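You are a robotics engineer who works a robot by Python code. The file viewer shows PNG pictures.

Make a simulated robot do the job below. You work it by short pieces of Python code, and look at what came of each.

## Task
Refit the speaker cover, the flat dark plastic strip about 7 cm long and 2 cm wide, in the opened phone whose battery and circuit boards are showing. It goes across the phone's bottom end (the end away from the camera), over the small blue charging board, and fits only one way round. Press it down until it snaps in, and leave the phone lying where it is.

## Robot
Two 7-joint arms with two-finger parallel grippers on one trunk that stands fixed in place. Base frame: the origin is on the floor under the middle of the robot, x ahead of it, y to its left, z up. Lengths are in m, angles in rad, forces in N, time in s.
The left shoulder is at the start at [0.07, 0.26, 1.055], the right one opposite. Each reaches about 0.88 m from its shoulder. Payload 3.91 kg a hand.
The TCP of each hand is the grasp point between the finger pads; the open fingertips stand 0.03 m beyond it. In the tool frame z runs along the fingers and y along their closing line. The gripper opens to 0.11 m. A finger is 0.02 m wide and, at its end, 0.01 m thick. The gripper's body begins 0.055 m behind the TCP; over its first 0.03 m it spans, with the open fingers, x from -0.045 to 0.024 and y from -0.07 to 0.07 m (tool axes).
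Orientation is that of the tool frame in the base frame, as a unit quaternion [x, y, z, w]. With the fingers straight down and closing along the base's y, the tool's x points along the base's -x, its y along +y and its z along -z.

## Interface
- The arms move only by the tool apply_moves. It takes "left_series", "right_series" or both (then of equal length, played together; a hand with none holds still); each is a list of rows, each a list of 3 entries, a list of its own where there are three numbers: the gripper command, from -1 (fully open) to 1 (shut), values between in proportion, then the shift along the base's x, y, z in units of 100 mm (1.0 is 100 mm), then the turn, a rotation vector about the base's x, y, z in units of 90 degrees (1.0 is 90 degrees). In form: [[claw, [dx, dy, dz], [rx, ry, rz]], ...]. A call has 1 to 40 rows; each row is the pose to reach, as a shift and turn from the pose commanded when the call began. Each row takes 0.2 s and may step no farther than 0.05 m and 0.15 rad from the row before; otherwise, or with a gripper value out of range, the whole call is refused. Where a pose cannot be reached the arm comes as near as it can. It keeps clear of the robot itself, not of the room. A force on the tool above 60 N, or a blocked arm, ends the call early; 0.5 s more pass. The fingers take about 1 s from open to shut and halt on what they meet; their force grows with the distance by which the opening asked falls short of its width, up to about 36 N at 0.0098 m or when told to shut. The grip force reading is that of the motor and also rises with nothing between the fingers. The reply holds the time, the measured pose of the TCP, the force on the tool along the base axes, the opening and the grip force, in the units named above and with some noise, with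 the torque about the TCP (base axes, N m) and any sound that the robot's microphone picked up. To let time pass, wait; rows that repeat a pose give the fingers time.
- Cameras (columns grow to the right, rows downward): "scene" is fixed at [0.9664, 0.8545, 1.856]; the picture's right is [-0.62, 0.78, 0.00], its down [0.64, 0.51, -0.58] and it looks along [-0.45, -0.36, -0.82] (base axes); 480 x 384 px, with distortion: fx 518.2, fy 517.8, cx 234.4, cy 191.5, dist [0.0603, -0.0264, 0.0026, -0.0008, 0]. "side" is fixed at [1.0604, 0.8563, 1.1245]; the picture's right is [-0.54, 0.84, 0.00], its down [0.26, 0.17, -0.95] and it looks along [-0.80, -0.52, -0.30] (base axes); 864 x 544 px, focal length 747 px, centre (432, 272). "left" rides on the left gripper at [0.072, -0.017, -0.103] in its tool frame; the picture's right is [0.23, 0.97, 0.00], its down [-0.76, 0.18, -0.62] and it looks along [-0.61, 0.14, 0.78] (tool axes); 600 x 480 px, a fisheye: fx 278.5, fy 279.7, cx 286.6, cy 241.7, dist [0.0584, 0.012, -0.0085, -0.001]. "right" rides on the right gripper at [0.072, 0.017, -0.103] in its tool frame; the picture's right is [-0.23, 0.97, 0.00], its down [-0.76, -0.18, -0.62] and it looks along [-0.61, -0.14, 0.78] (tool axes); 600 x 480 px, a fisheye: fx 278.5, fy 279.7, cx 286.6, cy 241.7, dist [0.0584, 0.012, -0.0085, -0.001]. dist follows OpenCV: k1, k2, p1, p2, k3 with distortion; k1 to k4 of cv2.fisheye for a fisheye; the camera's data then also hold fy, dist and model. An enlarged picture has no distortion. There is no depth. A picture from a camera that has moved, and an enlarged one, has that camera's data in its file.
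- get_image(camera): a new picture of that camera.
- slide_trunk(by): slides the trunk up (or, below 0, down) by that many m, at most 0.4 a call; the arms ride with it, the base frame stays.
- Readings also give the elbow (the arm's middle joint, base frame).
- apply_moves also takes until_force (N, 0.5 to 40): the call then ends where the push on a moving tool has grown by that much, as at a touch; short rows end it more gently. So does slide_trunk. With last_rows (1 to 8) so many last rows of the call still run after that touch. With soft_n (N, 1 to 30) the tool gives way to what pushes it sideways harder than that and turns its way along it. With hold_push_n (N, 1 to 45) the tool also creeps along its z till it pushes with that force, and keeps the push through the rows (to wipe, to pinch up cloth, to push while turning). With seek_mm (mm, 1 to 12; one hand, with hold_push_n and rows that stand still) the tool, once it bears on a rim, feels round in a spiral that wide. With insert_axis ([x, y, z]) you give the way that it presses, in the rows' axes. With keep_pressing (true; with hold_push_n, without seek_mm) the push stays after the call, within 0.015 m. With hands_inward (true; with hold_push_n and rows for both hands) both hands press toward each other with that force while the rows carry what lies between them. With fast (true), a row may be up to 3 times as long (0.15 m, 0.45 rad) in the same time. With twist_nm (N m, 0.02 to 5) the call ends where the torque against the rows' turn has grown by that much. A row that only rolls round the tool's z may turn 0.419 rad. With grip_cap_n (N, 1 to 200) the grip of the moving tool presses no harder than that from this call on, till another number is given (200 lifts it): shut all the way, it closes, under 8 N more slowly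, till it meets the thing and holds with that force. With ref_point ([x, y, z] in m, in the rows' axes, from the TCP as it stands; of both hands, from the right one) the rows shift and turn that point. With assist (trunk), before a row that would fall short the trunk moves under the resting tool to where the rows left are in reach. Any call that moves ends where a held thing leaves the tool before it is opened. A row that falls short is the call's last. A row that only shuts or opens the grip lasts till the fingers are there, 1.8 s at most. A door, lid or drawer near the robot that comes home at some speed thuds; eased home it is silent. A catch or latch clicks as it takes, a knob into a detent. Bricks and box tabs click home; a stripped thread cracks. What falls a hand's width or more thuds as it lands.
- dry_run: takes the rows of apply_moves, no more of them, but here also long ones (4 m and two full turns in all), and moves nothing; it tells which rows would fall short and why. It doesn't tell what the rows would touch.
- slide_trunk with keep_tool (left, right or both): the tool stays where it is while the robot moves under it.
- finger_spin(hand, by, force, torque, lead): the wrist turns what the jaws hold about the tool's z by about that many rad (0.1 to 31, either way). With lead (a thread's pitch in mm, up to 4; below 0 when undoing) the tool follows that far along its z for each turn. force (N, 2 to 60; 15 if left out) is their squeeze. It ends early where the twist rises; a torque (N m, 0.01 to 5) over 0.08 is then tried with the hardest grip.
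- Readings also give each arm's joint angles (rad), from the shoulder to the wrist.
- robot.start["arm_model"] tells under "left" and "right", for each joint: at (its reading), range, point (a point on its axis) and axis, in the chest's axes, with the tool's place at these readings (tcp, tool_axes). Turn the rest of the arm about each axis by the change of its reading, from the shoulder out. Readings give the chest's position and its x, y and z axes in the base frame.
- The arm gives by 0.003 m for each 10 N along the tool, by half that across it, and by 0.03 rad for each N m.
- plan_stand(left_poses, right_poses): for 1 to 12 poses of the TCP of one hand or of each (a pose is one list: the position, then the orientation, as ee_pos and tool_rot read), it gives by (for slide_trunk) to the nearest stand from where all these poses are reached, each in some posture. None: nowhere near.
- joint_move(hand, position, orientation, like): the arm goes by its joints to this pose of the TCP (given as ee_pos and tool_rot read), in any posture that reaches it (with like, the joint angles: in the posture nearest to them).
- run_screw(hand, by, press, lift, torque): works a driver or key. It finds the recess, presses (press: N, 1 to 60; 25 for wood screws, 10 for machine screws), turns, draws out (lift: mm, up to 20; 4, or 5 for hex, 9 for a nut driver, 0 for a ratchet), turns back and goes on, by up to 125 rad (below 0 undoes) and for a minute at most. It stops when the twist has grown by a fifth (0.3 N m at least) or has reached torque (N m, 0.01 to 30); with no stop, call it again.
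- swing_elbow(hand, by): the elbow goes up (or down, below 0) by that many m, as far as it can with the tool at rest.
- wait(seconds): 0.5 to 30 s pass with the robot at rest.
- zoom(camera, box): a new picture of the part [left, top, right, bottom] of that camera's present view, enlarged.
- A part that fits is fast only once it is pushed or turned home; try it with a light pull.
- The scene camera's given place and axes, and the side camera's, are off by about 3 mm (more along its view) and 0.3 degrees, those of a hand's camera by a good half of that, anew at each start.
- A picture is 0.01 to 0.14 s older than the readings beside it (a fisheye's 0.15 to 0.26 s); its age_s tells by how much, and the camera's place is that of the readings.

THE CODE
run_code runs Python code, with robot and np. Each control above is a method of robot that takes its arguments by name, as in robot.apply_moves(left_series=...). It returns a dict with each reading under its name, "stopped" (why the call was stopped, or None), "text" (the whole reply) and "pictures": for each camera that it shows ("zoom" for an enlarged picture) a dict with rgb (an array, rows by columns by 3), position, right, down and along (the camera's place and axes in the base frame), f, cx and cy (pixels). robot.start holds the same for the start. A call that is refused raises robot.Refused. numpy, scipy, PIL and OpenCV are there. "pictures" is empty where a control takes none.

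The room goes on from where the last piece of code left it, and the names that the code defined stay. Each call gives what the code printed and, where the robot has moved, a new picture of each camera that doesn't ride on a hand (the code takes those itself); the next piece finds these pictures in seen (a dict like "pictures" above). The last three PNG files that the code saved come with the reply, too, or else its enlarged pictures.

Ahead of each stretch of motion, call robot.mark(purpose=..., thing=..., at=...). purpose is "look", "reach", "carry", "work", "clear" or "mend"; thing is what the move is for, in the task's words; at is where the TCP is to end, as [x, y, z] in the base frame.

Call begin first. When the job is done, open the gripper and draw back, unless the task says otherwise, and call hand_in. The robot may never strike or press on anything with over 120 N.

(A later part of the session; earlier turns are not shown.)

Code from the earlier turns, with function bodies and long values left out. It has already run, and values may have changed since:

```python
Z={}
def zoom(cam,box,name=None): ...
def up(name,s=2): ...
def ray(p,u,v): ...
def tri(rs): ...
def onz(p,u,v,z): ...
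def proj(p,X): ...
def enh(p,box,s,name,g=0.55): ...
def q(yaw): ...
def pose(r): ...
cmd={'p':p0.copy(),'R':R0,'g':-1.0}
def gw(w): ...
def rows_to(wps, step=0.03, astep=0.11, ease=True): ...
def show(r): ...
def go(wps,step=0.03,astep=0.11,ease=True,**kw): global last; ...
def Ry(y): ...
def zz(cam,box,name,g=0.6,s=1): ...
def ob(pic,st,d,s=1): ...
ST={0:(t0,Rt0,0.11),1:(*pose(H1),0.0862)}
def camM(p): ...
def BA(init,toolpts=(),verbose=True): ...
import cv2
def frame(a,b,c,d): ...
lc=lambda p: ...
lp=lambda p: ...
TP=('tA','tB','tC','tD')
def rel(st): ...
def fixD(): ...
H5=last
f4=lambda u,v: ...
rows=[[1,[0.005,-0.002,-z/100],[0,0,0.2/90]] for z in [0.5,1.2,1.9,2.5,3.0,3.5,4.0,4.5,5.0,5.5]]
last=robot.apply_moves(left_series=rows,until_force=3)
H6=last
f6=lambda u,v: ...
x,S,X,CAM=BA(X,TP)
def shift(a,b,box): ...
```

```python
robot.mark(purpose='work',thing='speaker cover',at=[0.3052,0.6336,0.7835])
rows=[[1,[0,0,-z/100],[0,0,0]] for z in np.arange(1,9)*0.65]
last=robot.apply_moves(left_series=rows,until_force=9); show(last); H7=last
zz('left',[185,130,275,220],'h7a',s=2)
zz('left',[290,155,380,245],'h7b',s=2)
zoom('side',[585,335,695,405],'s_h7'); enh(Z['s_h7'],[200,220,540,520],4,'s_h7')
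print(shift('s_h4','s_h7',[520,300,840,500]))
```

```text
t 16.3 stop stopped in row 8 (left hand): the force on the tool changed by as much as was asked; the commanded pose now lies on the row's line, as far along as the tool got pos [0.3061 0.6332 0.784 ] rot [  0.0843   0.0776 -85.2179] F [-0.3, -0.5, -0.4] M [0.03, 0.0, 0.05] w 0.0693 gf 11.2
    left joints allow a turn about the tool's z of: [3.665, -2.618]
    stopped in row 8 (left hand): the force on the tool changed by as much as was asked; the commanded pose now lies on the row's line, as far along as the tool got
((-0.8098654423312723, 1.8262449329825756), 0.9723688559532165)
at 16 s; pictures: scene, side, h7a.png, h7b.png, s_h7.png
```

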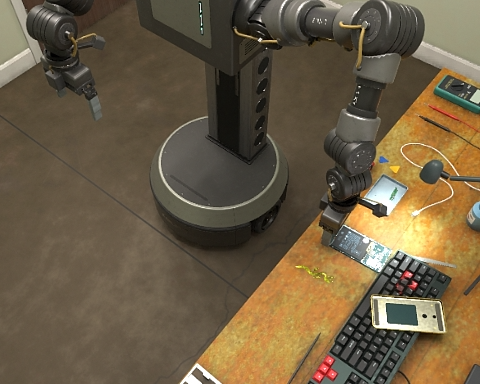

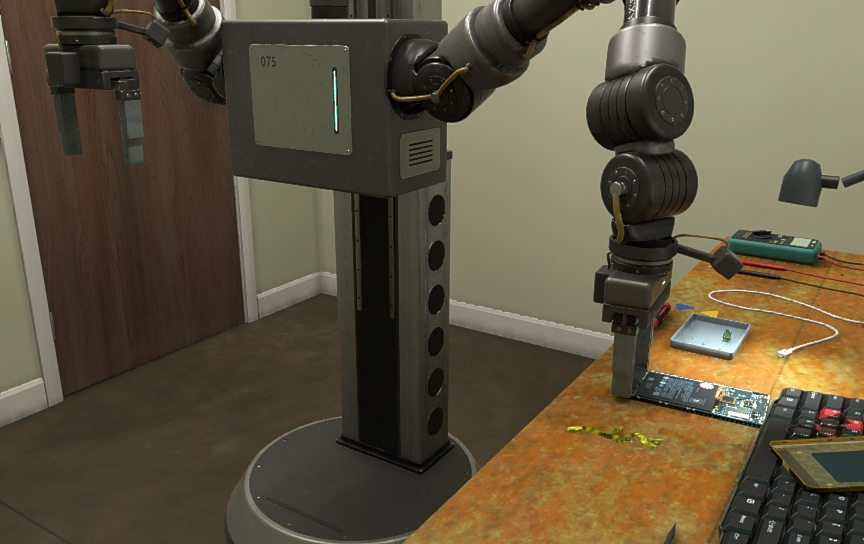

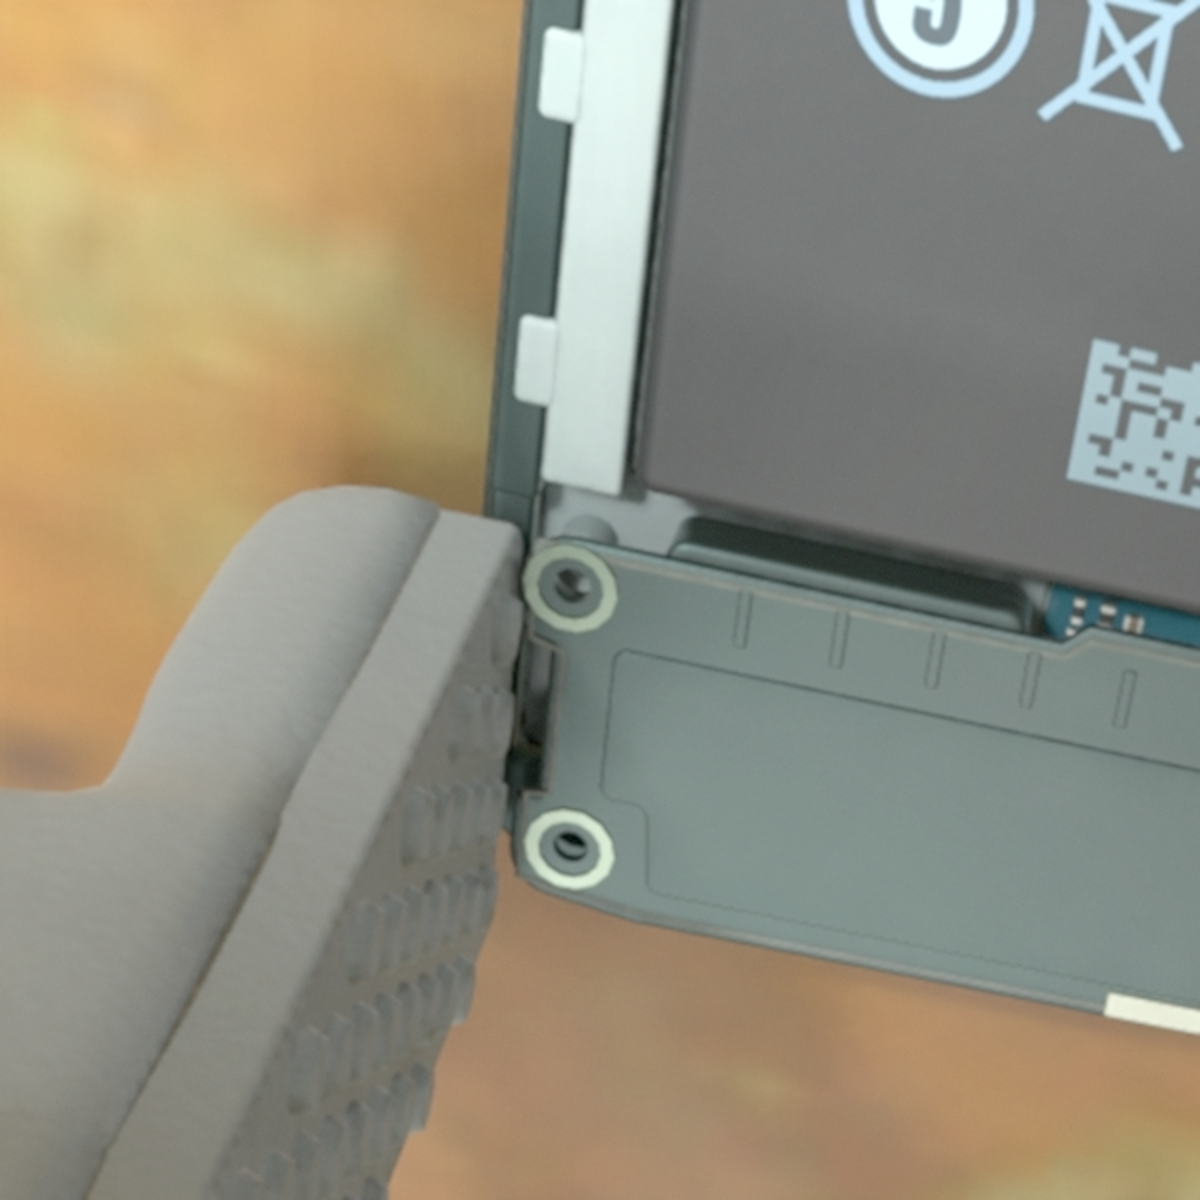

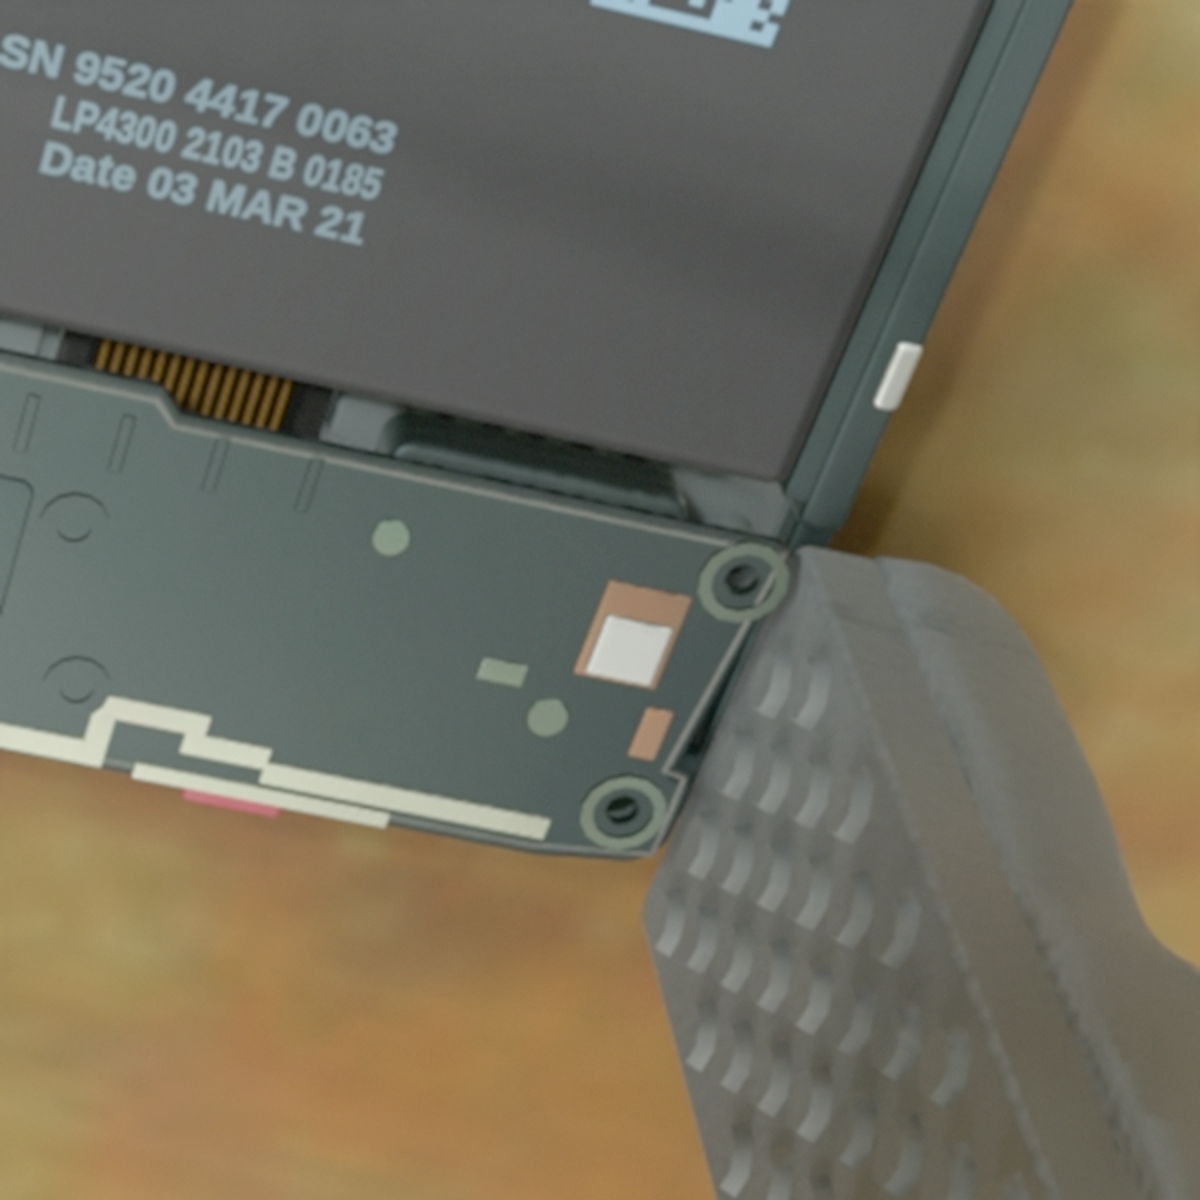

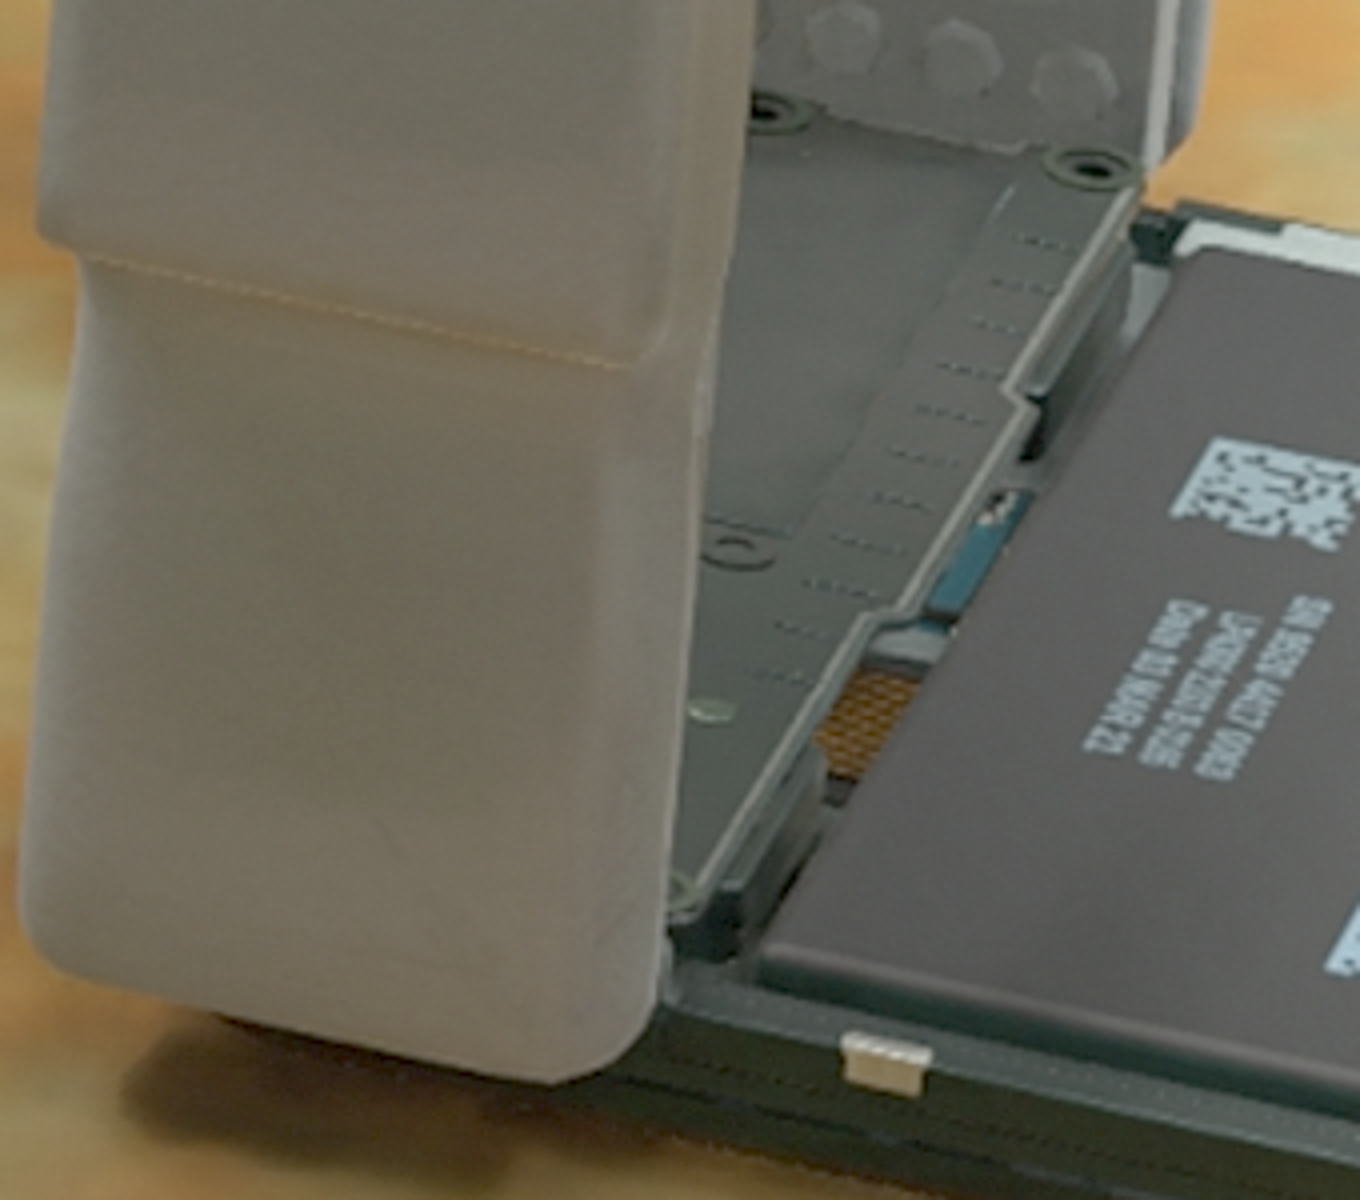

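```python
f5=lambda u,v:((u+.5)/5+330,(v+.5)/5+150)
tool4=lambda p:S[4][1].inv().apply(p-S[4][0])*1000
for nm,h,s in [('block bottom far',(697,511),(745,412)),('block top far',(686,536),(744,338)),('block bottom near',(1022,580),(637,598)),('block top near',(1018,606),(637,520)),('plate corner',(1092,626),(617,530))]:
    p,e=tri([ray(CAM('h4a',4),h[0]/2,h[1]/2),ray(CAM('s_h4',4),*f5(*s))]); print(nm,tool4(p),np.array(e)*1000)
p,e=tri([ray(CAM('h4a',4),734/2,511/2),ray(CAM('s_h4',4),*f5(562,720))]); print('floor ring',p*1000,np.array(e)*1000,'post',X['P2']*1000)
p,e=tri([ray(CAM('l_end',0),162,356),ray(CAM('s_end',0),264,234)]); print('usb top',p*1000,np.array(e)*1000)
print(X['tA']*1000)
zz('scene',[316,217,361,253],'c_h7',s=2)
zz('left',[215,140,355,280],'h7',s=2)
```

```text
block bottom far [ 11.2966 -28.7586  29.2763] [0.049 0.049]
block top far [ 11.0849 -28.8666  27.0408] [0.1026 0.1026]
block bottom near [ 11.307  -15.1682  29.5519] [0.0267 0.0267]
block top near [ 11.1538 -15.152   27.1626] [0.0411 0.0411]
plate corner [ 11.3097 -12.0341  26.2187] [0.1344 0.1344]
floor ring [276.6654 636.574  754.5747] [0.051 0.051] post [271.5682 639.552  756.6342]
usb top [305.4391 629.3557 757.6503] [0.1665 0.1665]
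[  8.5624 -33.0608  26.1448]
at 16 s; pictures: c_h7.png, h7.png
```

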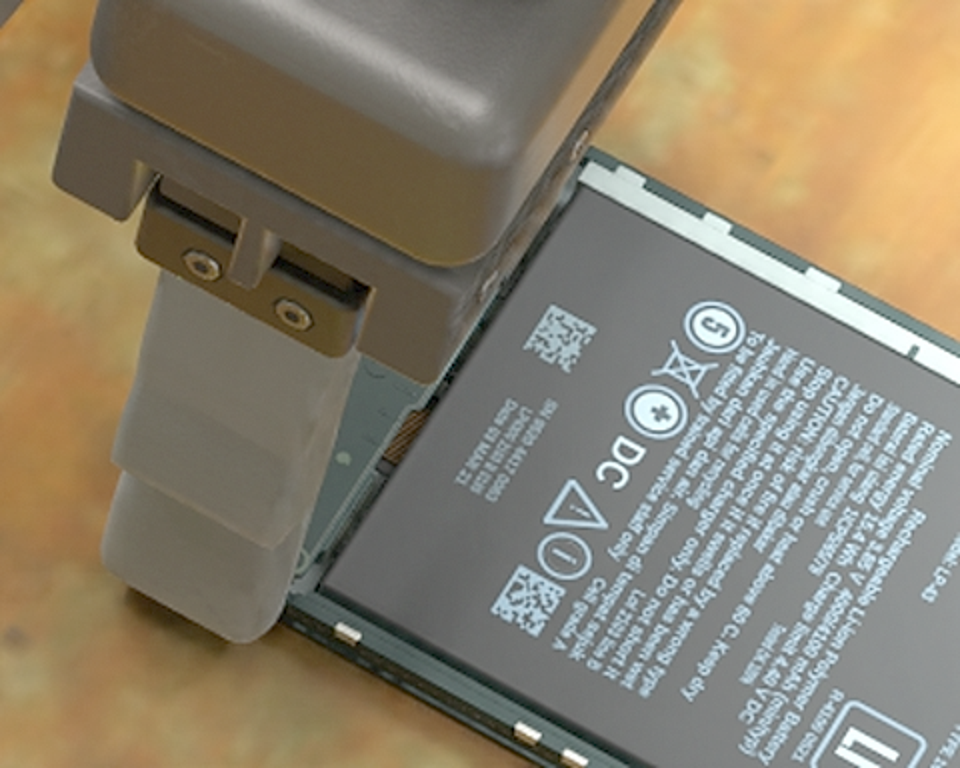

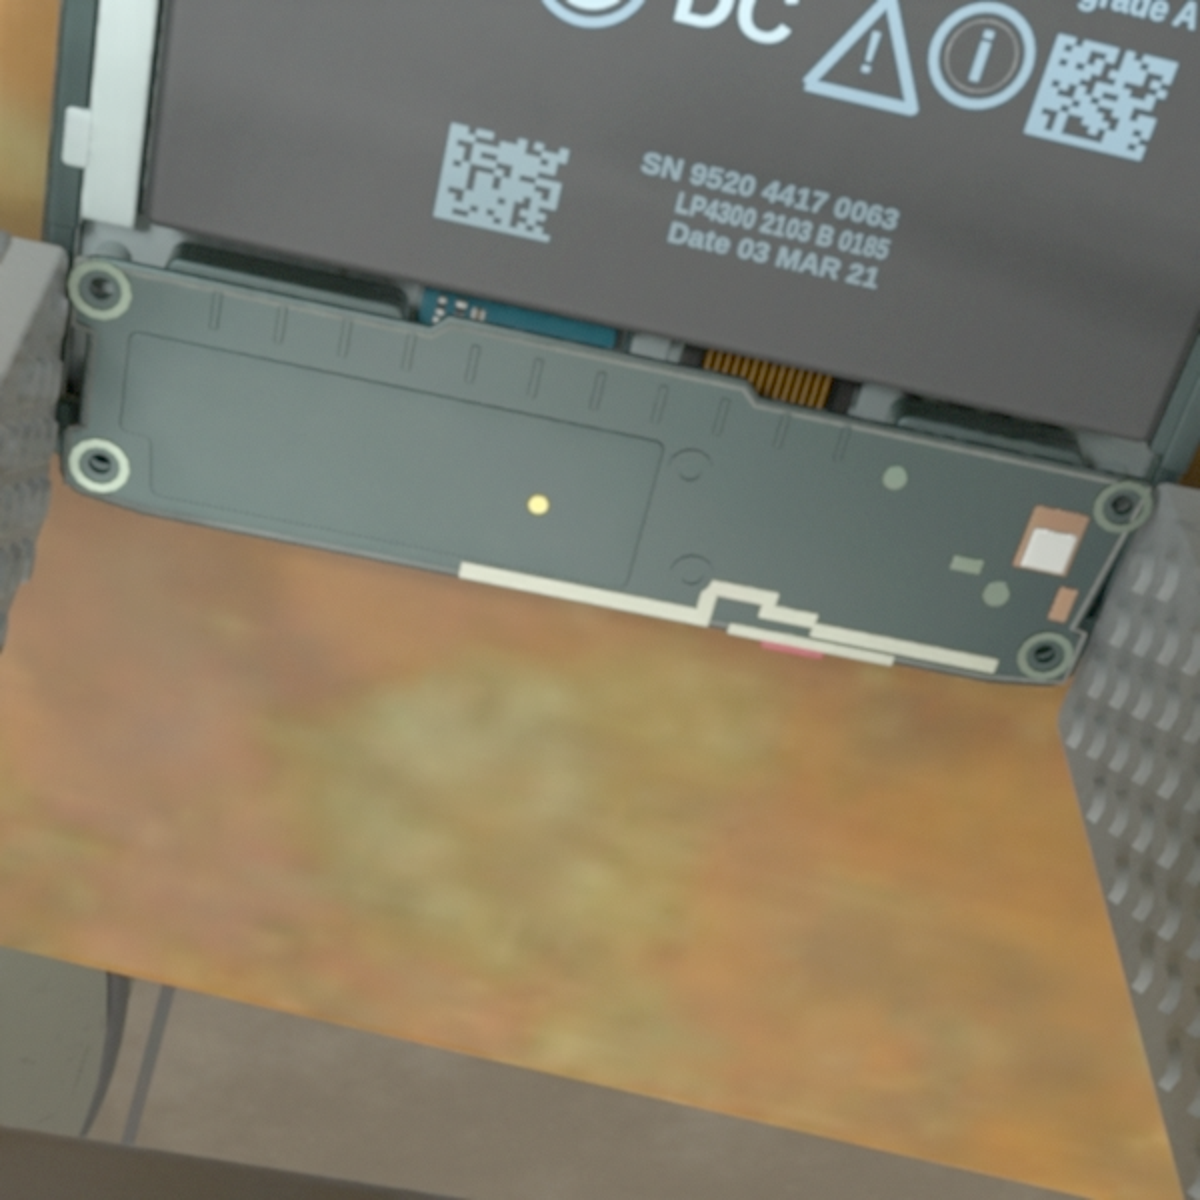

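```python
robot.mark(purpose='work',thing='speaker cover',at=[0.3055,0.6334,0.7856])
rows=[[1,[0,0,z/100],[0,0,0]] for z in [0.5,1.0,1.5]]
last=robot.apply_moves(left_series=rows,until_force=2.5); show(last); H8=last
zz('left',[185,130,275,220],'h8a',s=2)
zz('left',[290,155,380,245],'h8b',s=2)
zoom('side',[585,335,695,405],'s_h8'); enh(Z['s_h8'],[200,220,540,520],4,'s_h8')
print('phone in side',shift('s_h4','s_h8',[520,300,840,500]),'finger',shift('s_h7','s_h8',[190,230,300,330]))
print('phone in hand',shift('h7a','h8a',[240,10,590,240]),shift('h7b','h8b',[0,10,250,140]),'cover in hand',shift('h7a','h8a',[262,390,330,460]),shift('h7b','h8b',[170,270,350,420]))
```

```text
t 17.1 stop None pos [0.3061 0.6332 0.784 ] rot [  0.0843   0.0776 -85.2179] F [-0.2, -0.7, 0.5] M [0.03, 0.01, 0.01] w 0.0693 gf 11.3
    left joints allow a turn about the tool's z of: [3.665, -2.618]
phone in side ((-0.6503421463013694, 1.8265793926173046), 0.9718826439380646) finger ((0.17541802345141377, -0.07935050257906795), 0.9681676575342815)
phone in hand ((0.08233669976709734, -0.1170090290298873), 1.00140610076763) ((0.043947439140509914, 0.424722392948766), 1.0010017618249964) cover in hand ((0.0007831956858268541, 0.019948127288458295), 1.0006623446573446) ((-0.026404130355956568, 0.02749378593071583), 0.9761863122869421)
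at 17 s; pictures: scene, side, h8a.png, h8b.png, s_h8.png
```

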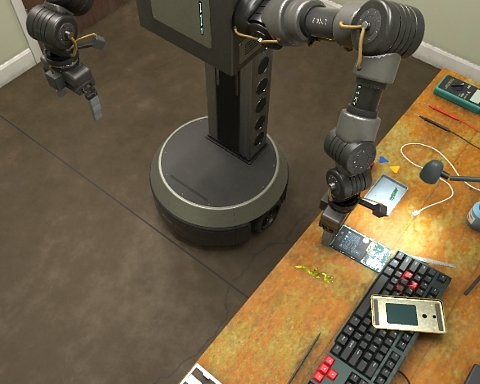

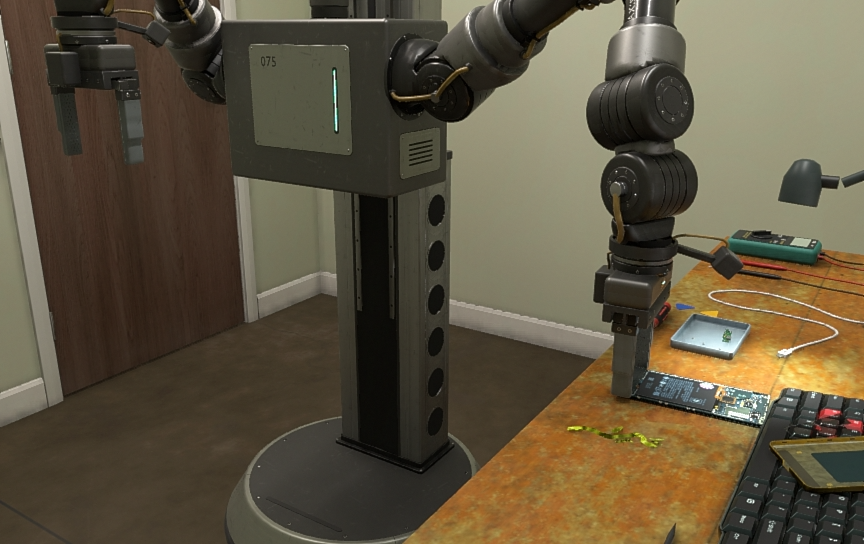

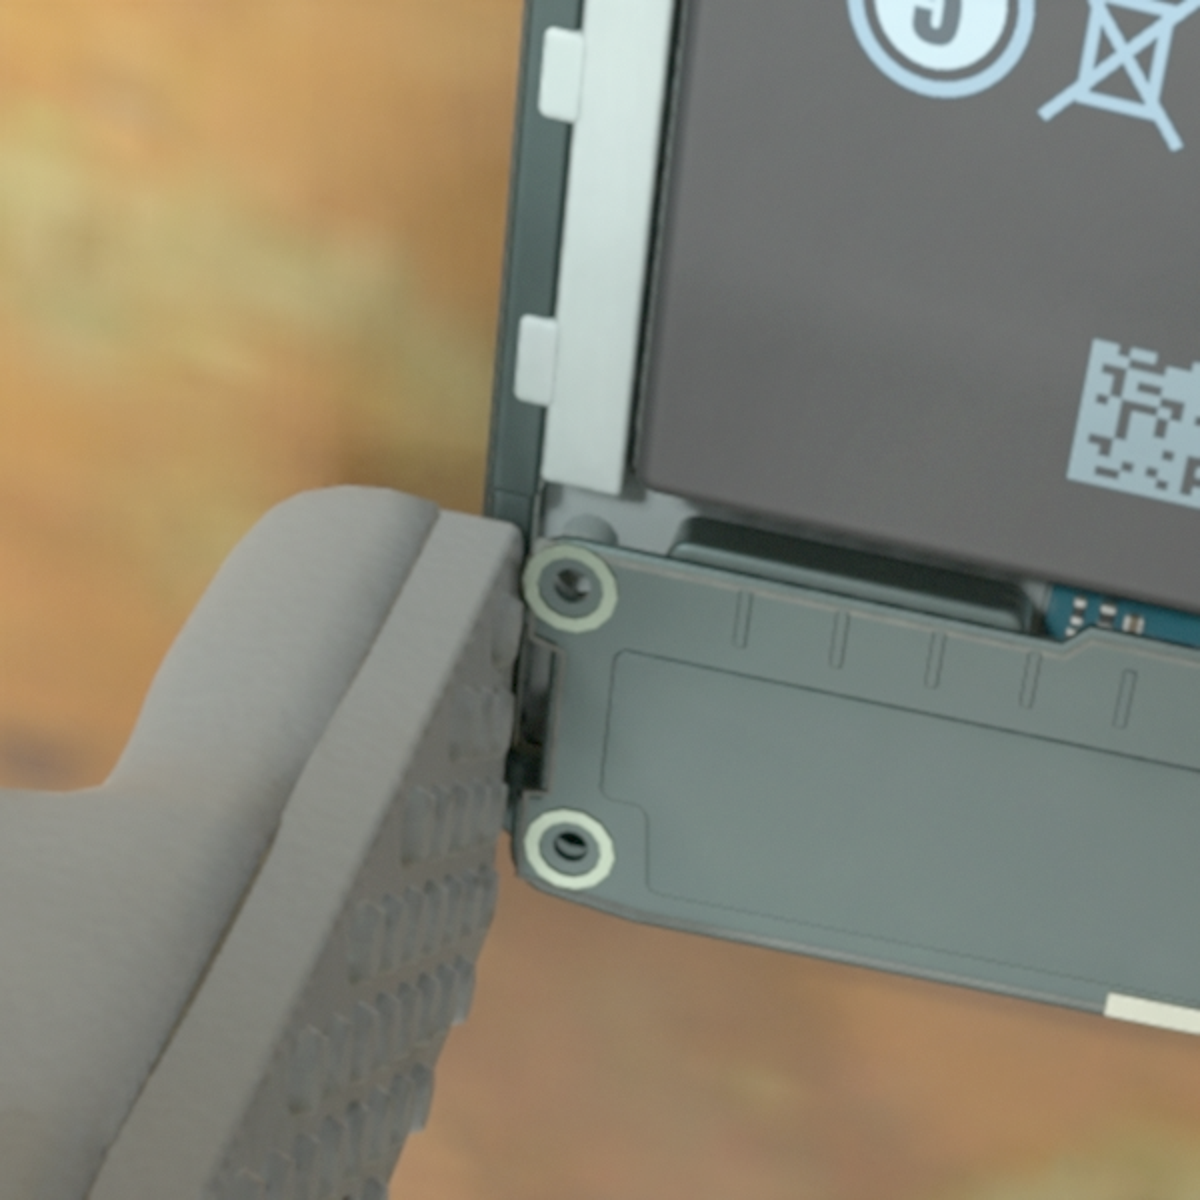

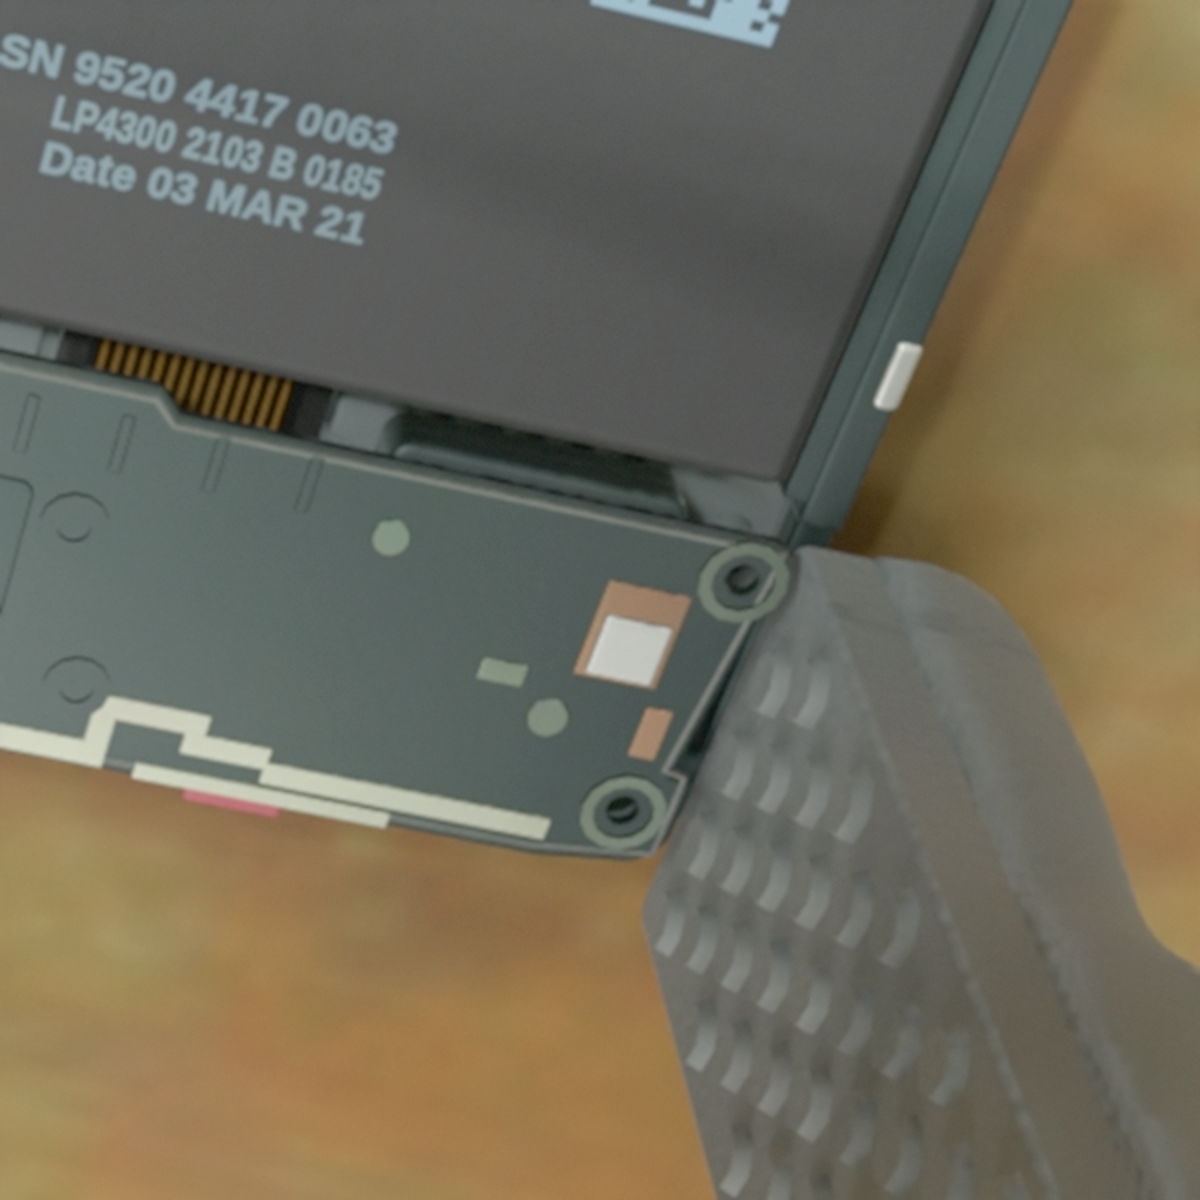

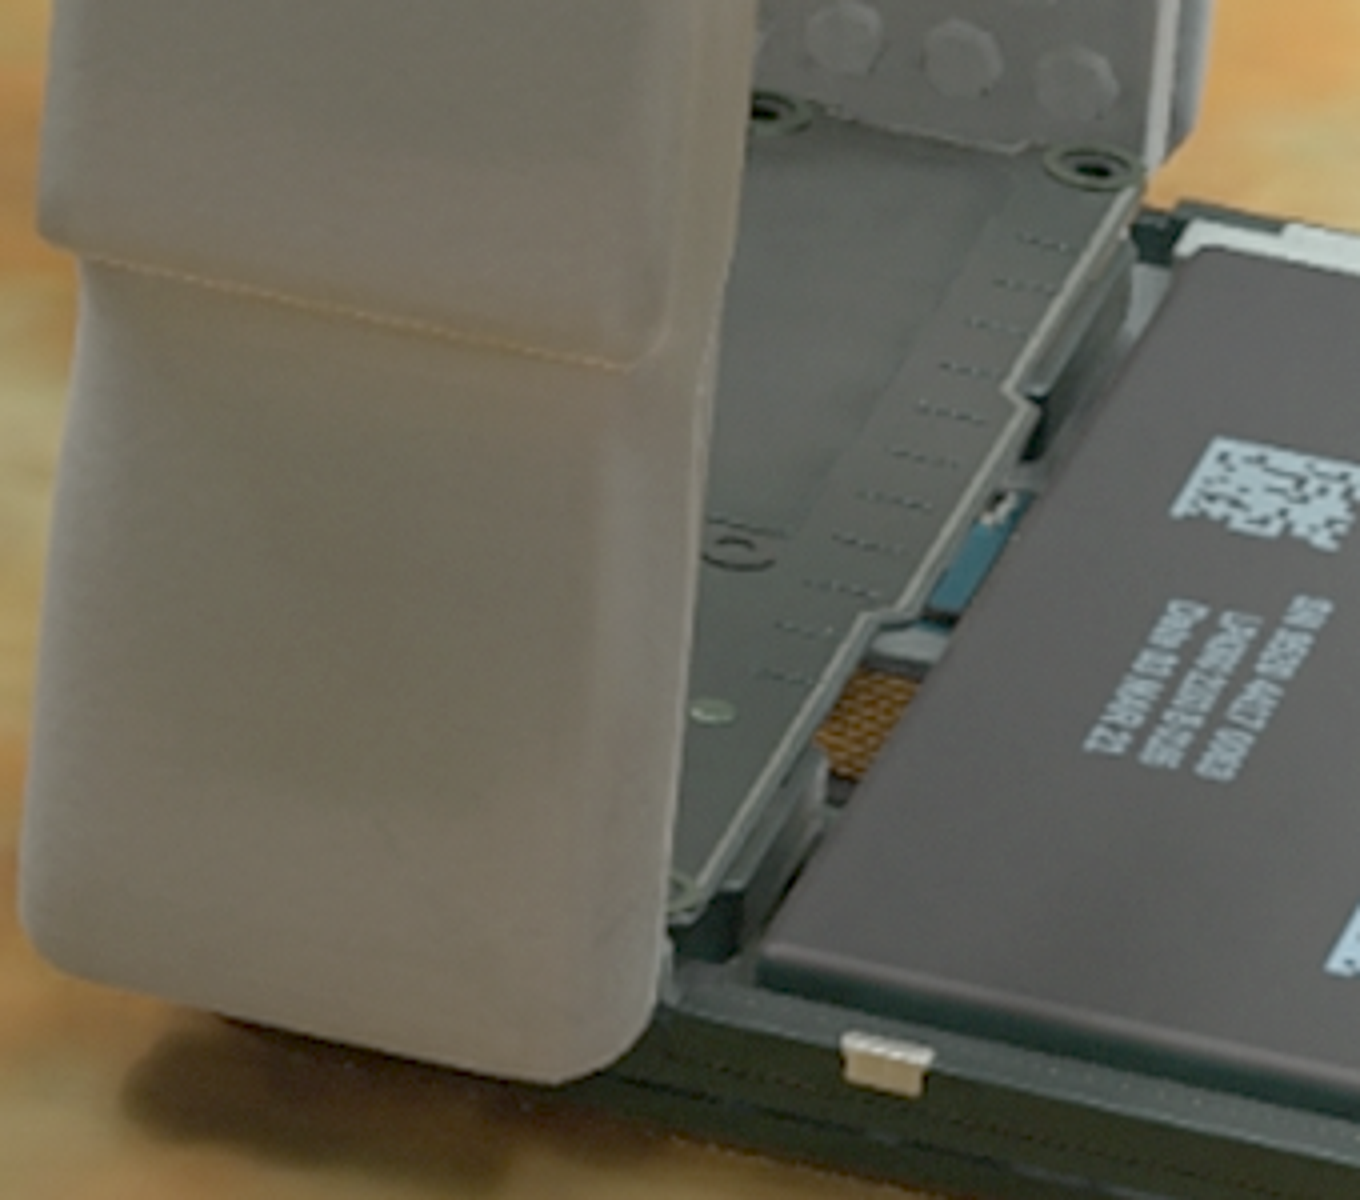

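```python
robot.mark(purpose='work',thing='speaker cover',at=[0.3058,0.6333,0.7860])
rows=[[1,[0,0,z/100],[0,0,0]] for z in [0.6,1.2,1.8]]
last=robot.apply_moves(left_series=rows,until_force=2.5); show(last); H8=last
zz('left',[185,130,275,220],'h8a',s=1)
zz('left',[290,155,380,245],'h8b',s=1)
zoom('side',[585,335,695,405],'s_h8'); enh(Z['s_h8'],[200,220,540,544],3,'s_h8')
print('phone in side',shift('s_h7','s_h8',[520,300,840,500]),'finger',shift('s_h7','s_h8',[190,230,300,330]))
print('phone in hand',shift('h7a','h8a',[240,10,590,240]),shift('h7b','h8b',[0,10,250,140]),'cover in hand',shift('h7a','h8a',[262,390,330,460]),shift('h7b','h8b',[170,270,350,420]))
```

```text
t 18.7 stop None pos [0.3059 0.6324 0.7881] rot [ -0.0068  -0.1619 -85.218 ] F [0.7, 0.0, -1.6] M [-0.09, -0.04, 0.0] w 0.0693 gf 11.3
    left joints allow a turn about the tool's z of: [3.665, -2.618]
phone in side ((-0.9822870214761394, -18.97173733564945), 0.8061504430770874) finger ((-0.2921837658834434, -24.17549897003272), 0.4062438273429871)
phone in hand ((0.7779623457776097, -1.2299786477651367), 0.74918020107128) ((0.037105109615652054, -1.0324849635138946), 1.0124381297923901) cover in hand ((-0.03171529389936012, 0.14936361719742308), 0.9825183524761671) ((-0.10301786737404939, 0.03346345861031352), 0.9503219686437536)
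at 19 s; pictures: scene, side, h8a.png, h8b.png, s_h8.png
```

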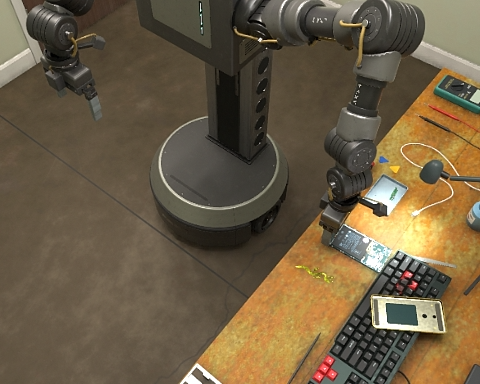

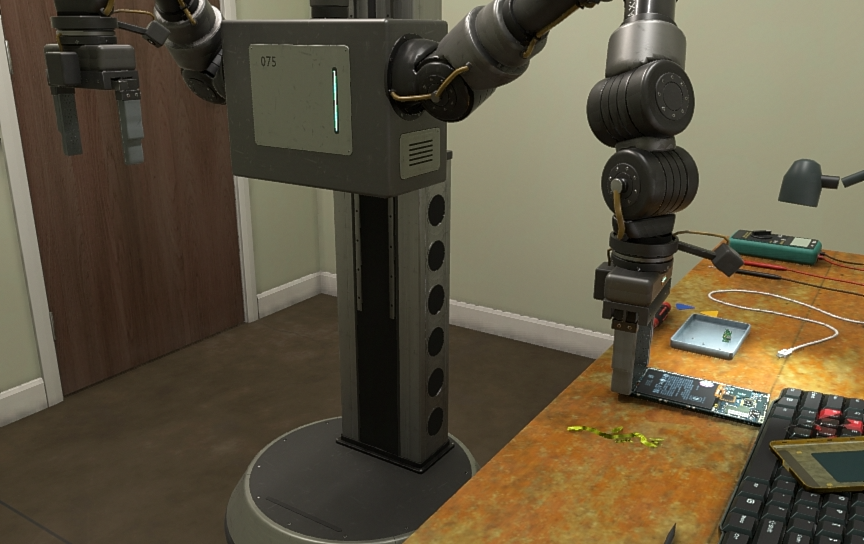

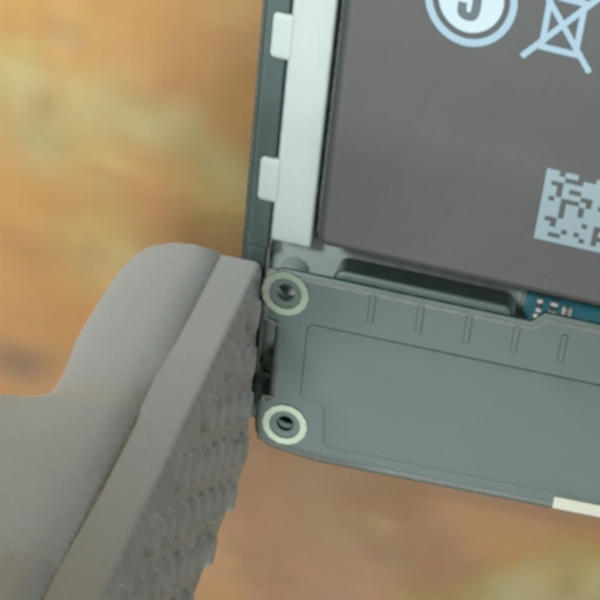

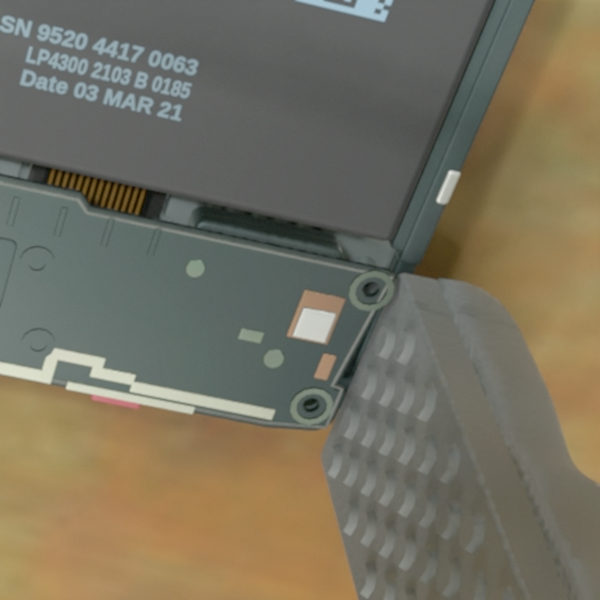

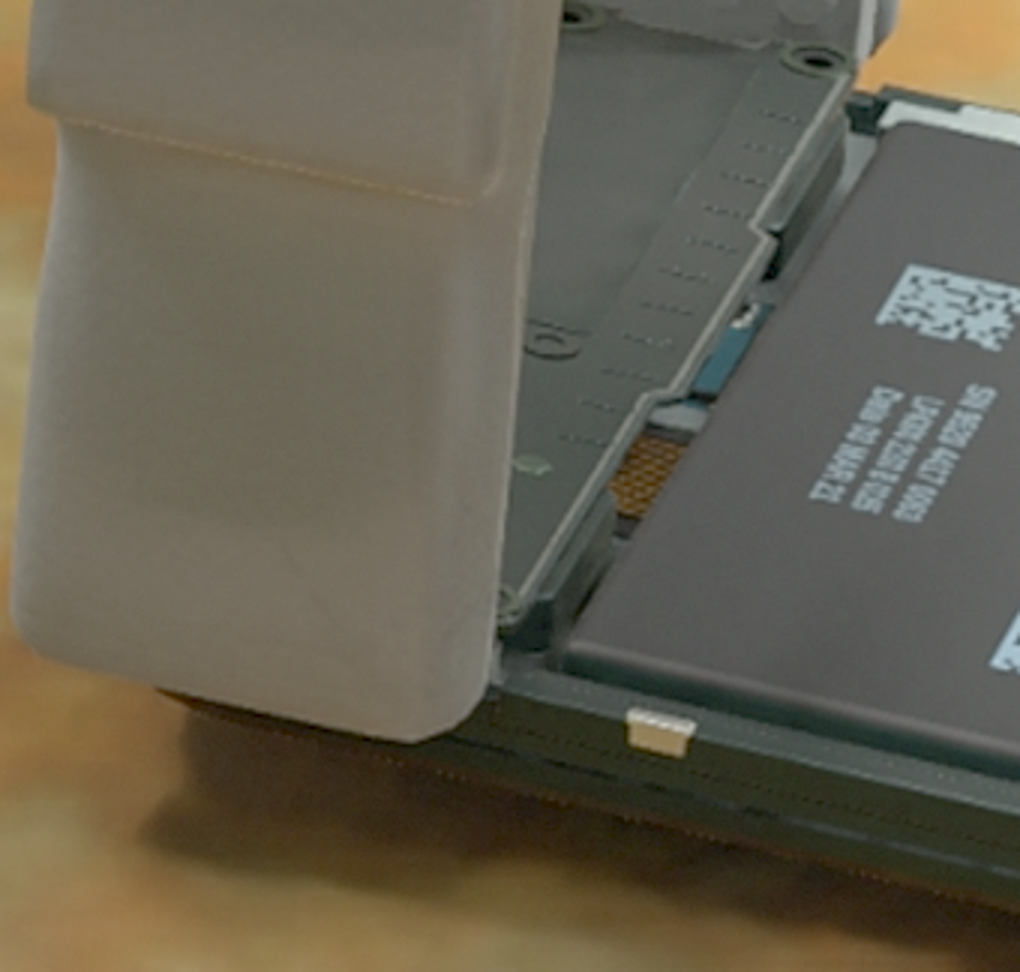

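```python
robot.mark(purpose='work',thing='speaker cover',at=[0.3058,0.6332,0.7838])
rows=[[1,[0,0,-z/100],[0,0,0]] for z in np.arange(1,10)*0.8]
last=robot.apply_moves(left_series=rows,until_force=6); show(last); H9=last
zz('left',[185,130,275,220],'h9a',s=1)
zz('left',[290,155,380,245],'h9b',s=1)
zoom('side',[585,335,695,405],'s_h9')
print('phone in side',shift('s_h7','s_h9',[520,300,840,500]))
print('phone in hand',shift('h7a','h9a',[240,10,590,240]),shift('h7b','h9b',[0,10,250,140]),'cover in hand',shift('h7a','h9a',[262,390,330,460]),shift('h7b','h9b',[170,270,350,420]))
```

```text
t 20.8 stop stopped in row 8 (left hand): the force on the tool changed by as much as was asked; the commanded pose now lies on the row's line, as far along as the tool got pos [0.3051 0.6325 0.7852] rot [  0.0777  -0.0842 -85.38  ] F [-0.9, -0.1, 1.3] M [0.02, 0.01, -0.02] w 0.0693 gf 11.6
    left joints allow a turn about the tool's z of: [3.665, -2.618]
    stopped in row 8 (left hand): the force on the tool changed by as much as was asked; the commanded pose now lies on the row's line, as far along as the tool got
phone in side ((-5.022785356414175, 0.7303318348201486), 0.8999444128274917)
phone in hand ((0.9692479207510303, -0.5322581644509938), 0.9562626854578654) ((0.5964976268681426, 0.4887777838505656), 1.019821205195674) cover in hand ((0.06115154599256556, -0.23720874657178115), 0.9973426943207965) ((-0.11460845438830347, -0.1804598498113137), 0.9699882395709003)
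at 21 s; pictures: scene, side, h9a.png, h9b.png, s_h9.png
```

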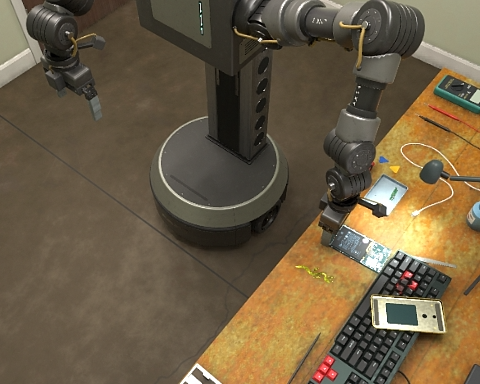

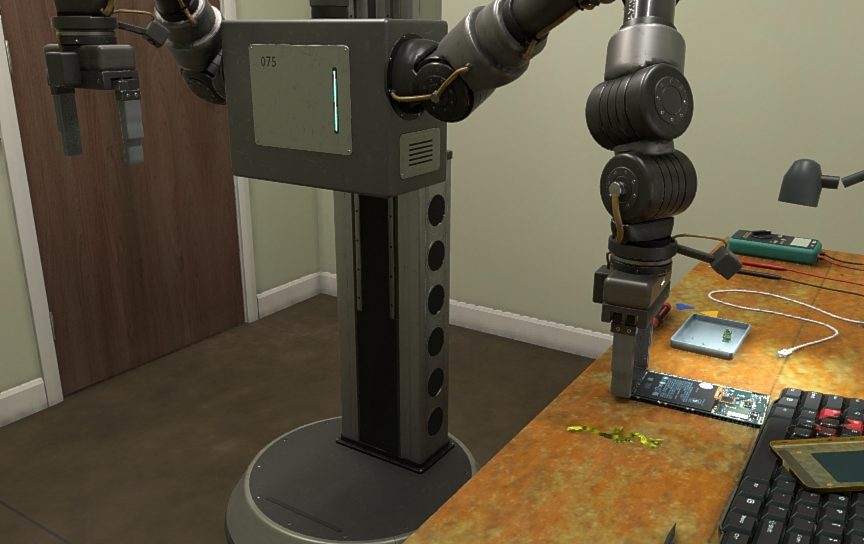

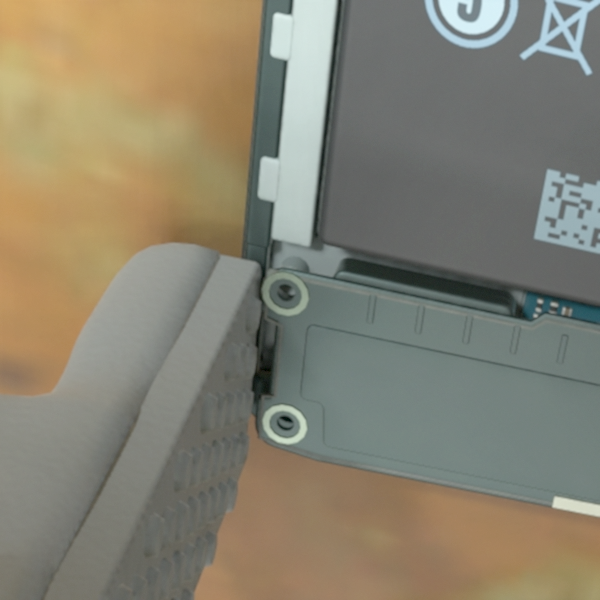

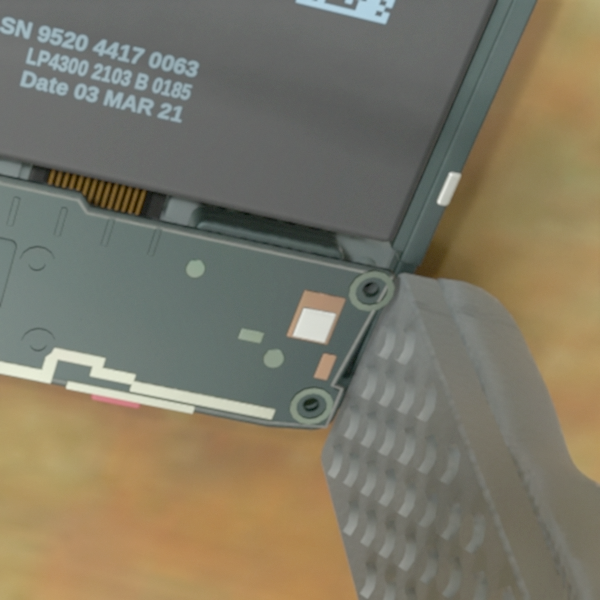

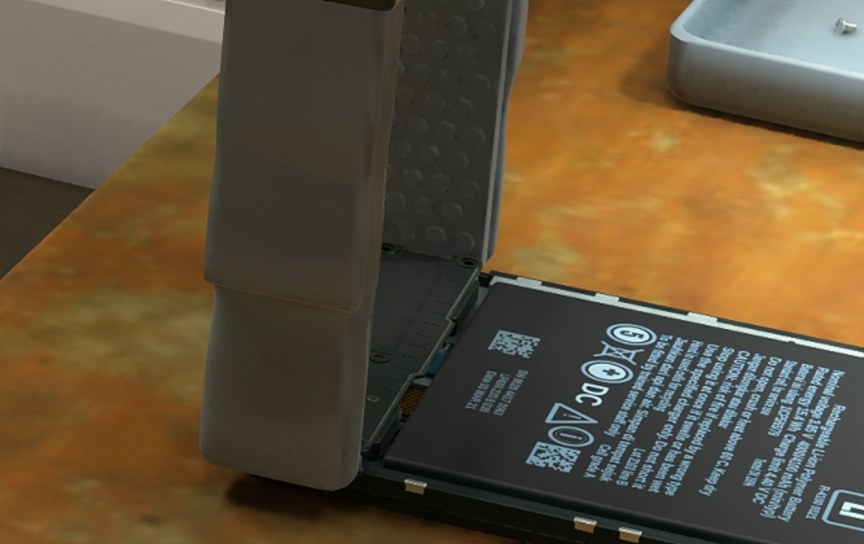

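```python
t,Rr=pose(last); cmd.update(p=t,R=Rr)
end=t+[0.02,-0.11,0.13]
robot.mark(purpose='clear',thing='speaker cover',at=[float(v) for v in end])
last=robot.apply_moves(left_series=[[gw(0.085),[0,0,0],[0,0,0]]]); show(last); cmd['g']=gw(0.085)
assert last['left_width']>0.078
go([(t+[0,-0.003,0.035],Rr,gw(0.1)),(end,Rr,-1)],step=0.025)
zz('side',[605,355,685,407],'s_fin')
zz('scene',[316,217,361,253],'c_fin',s=2)
zoom('side',[500,140,864,544],'s_bench2')
```

```text
t 21.6 stop None pos [0.3061 0.6318 0.7835] rot [ -0.0842  -0.0777 -85.3799] F [-0.4, 0.3, -0.1] M [0.0, -0.01, 0.03] w 0.0854 gf 0.0
    left joints allow a turn about the tool's z of: [3.665, -2.618]
t 23.9 stop None pos [0.3253 0.5227 0.9143] rot [  0.0777  -0.0842 -85.38  ] F [0.3, 0.3, 0.1] M [-0.02, 0.0, 0.04] w 0.1076 gf 0.1
    left joints allow a turn about the tool's z of: [3.665, -2.094]
at 24 s; pictures: scene, side, s_fin.png, c_fin.png, s_bench2.png
```

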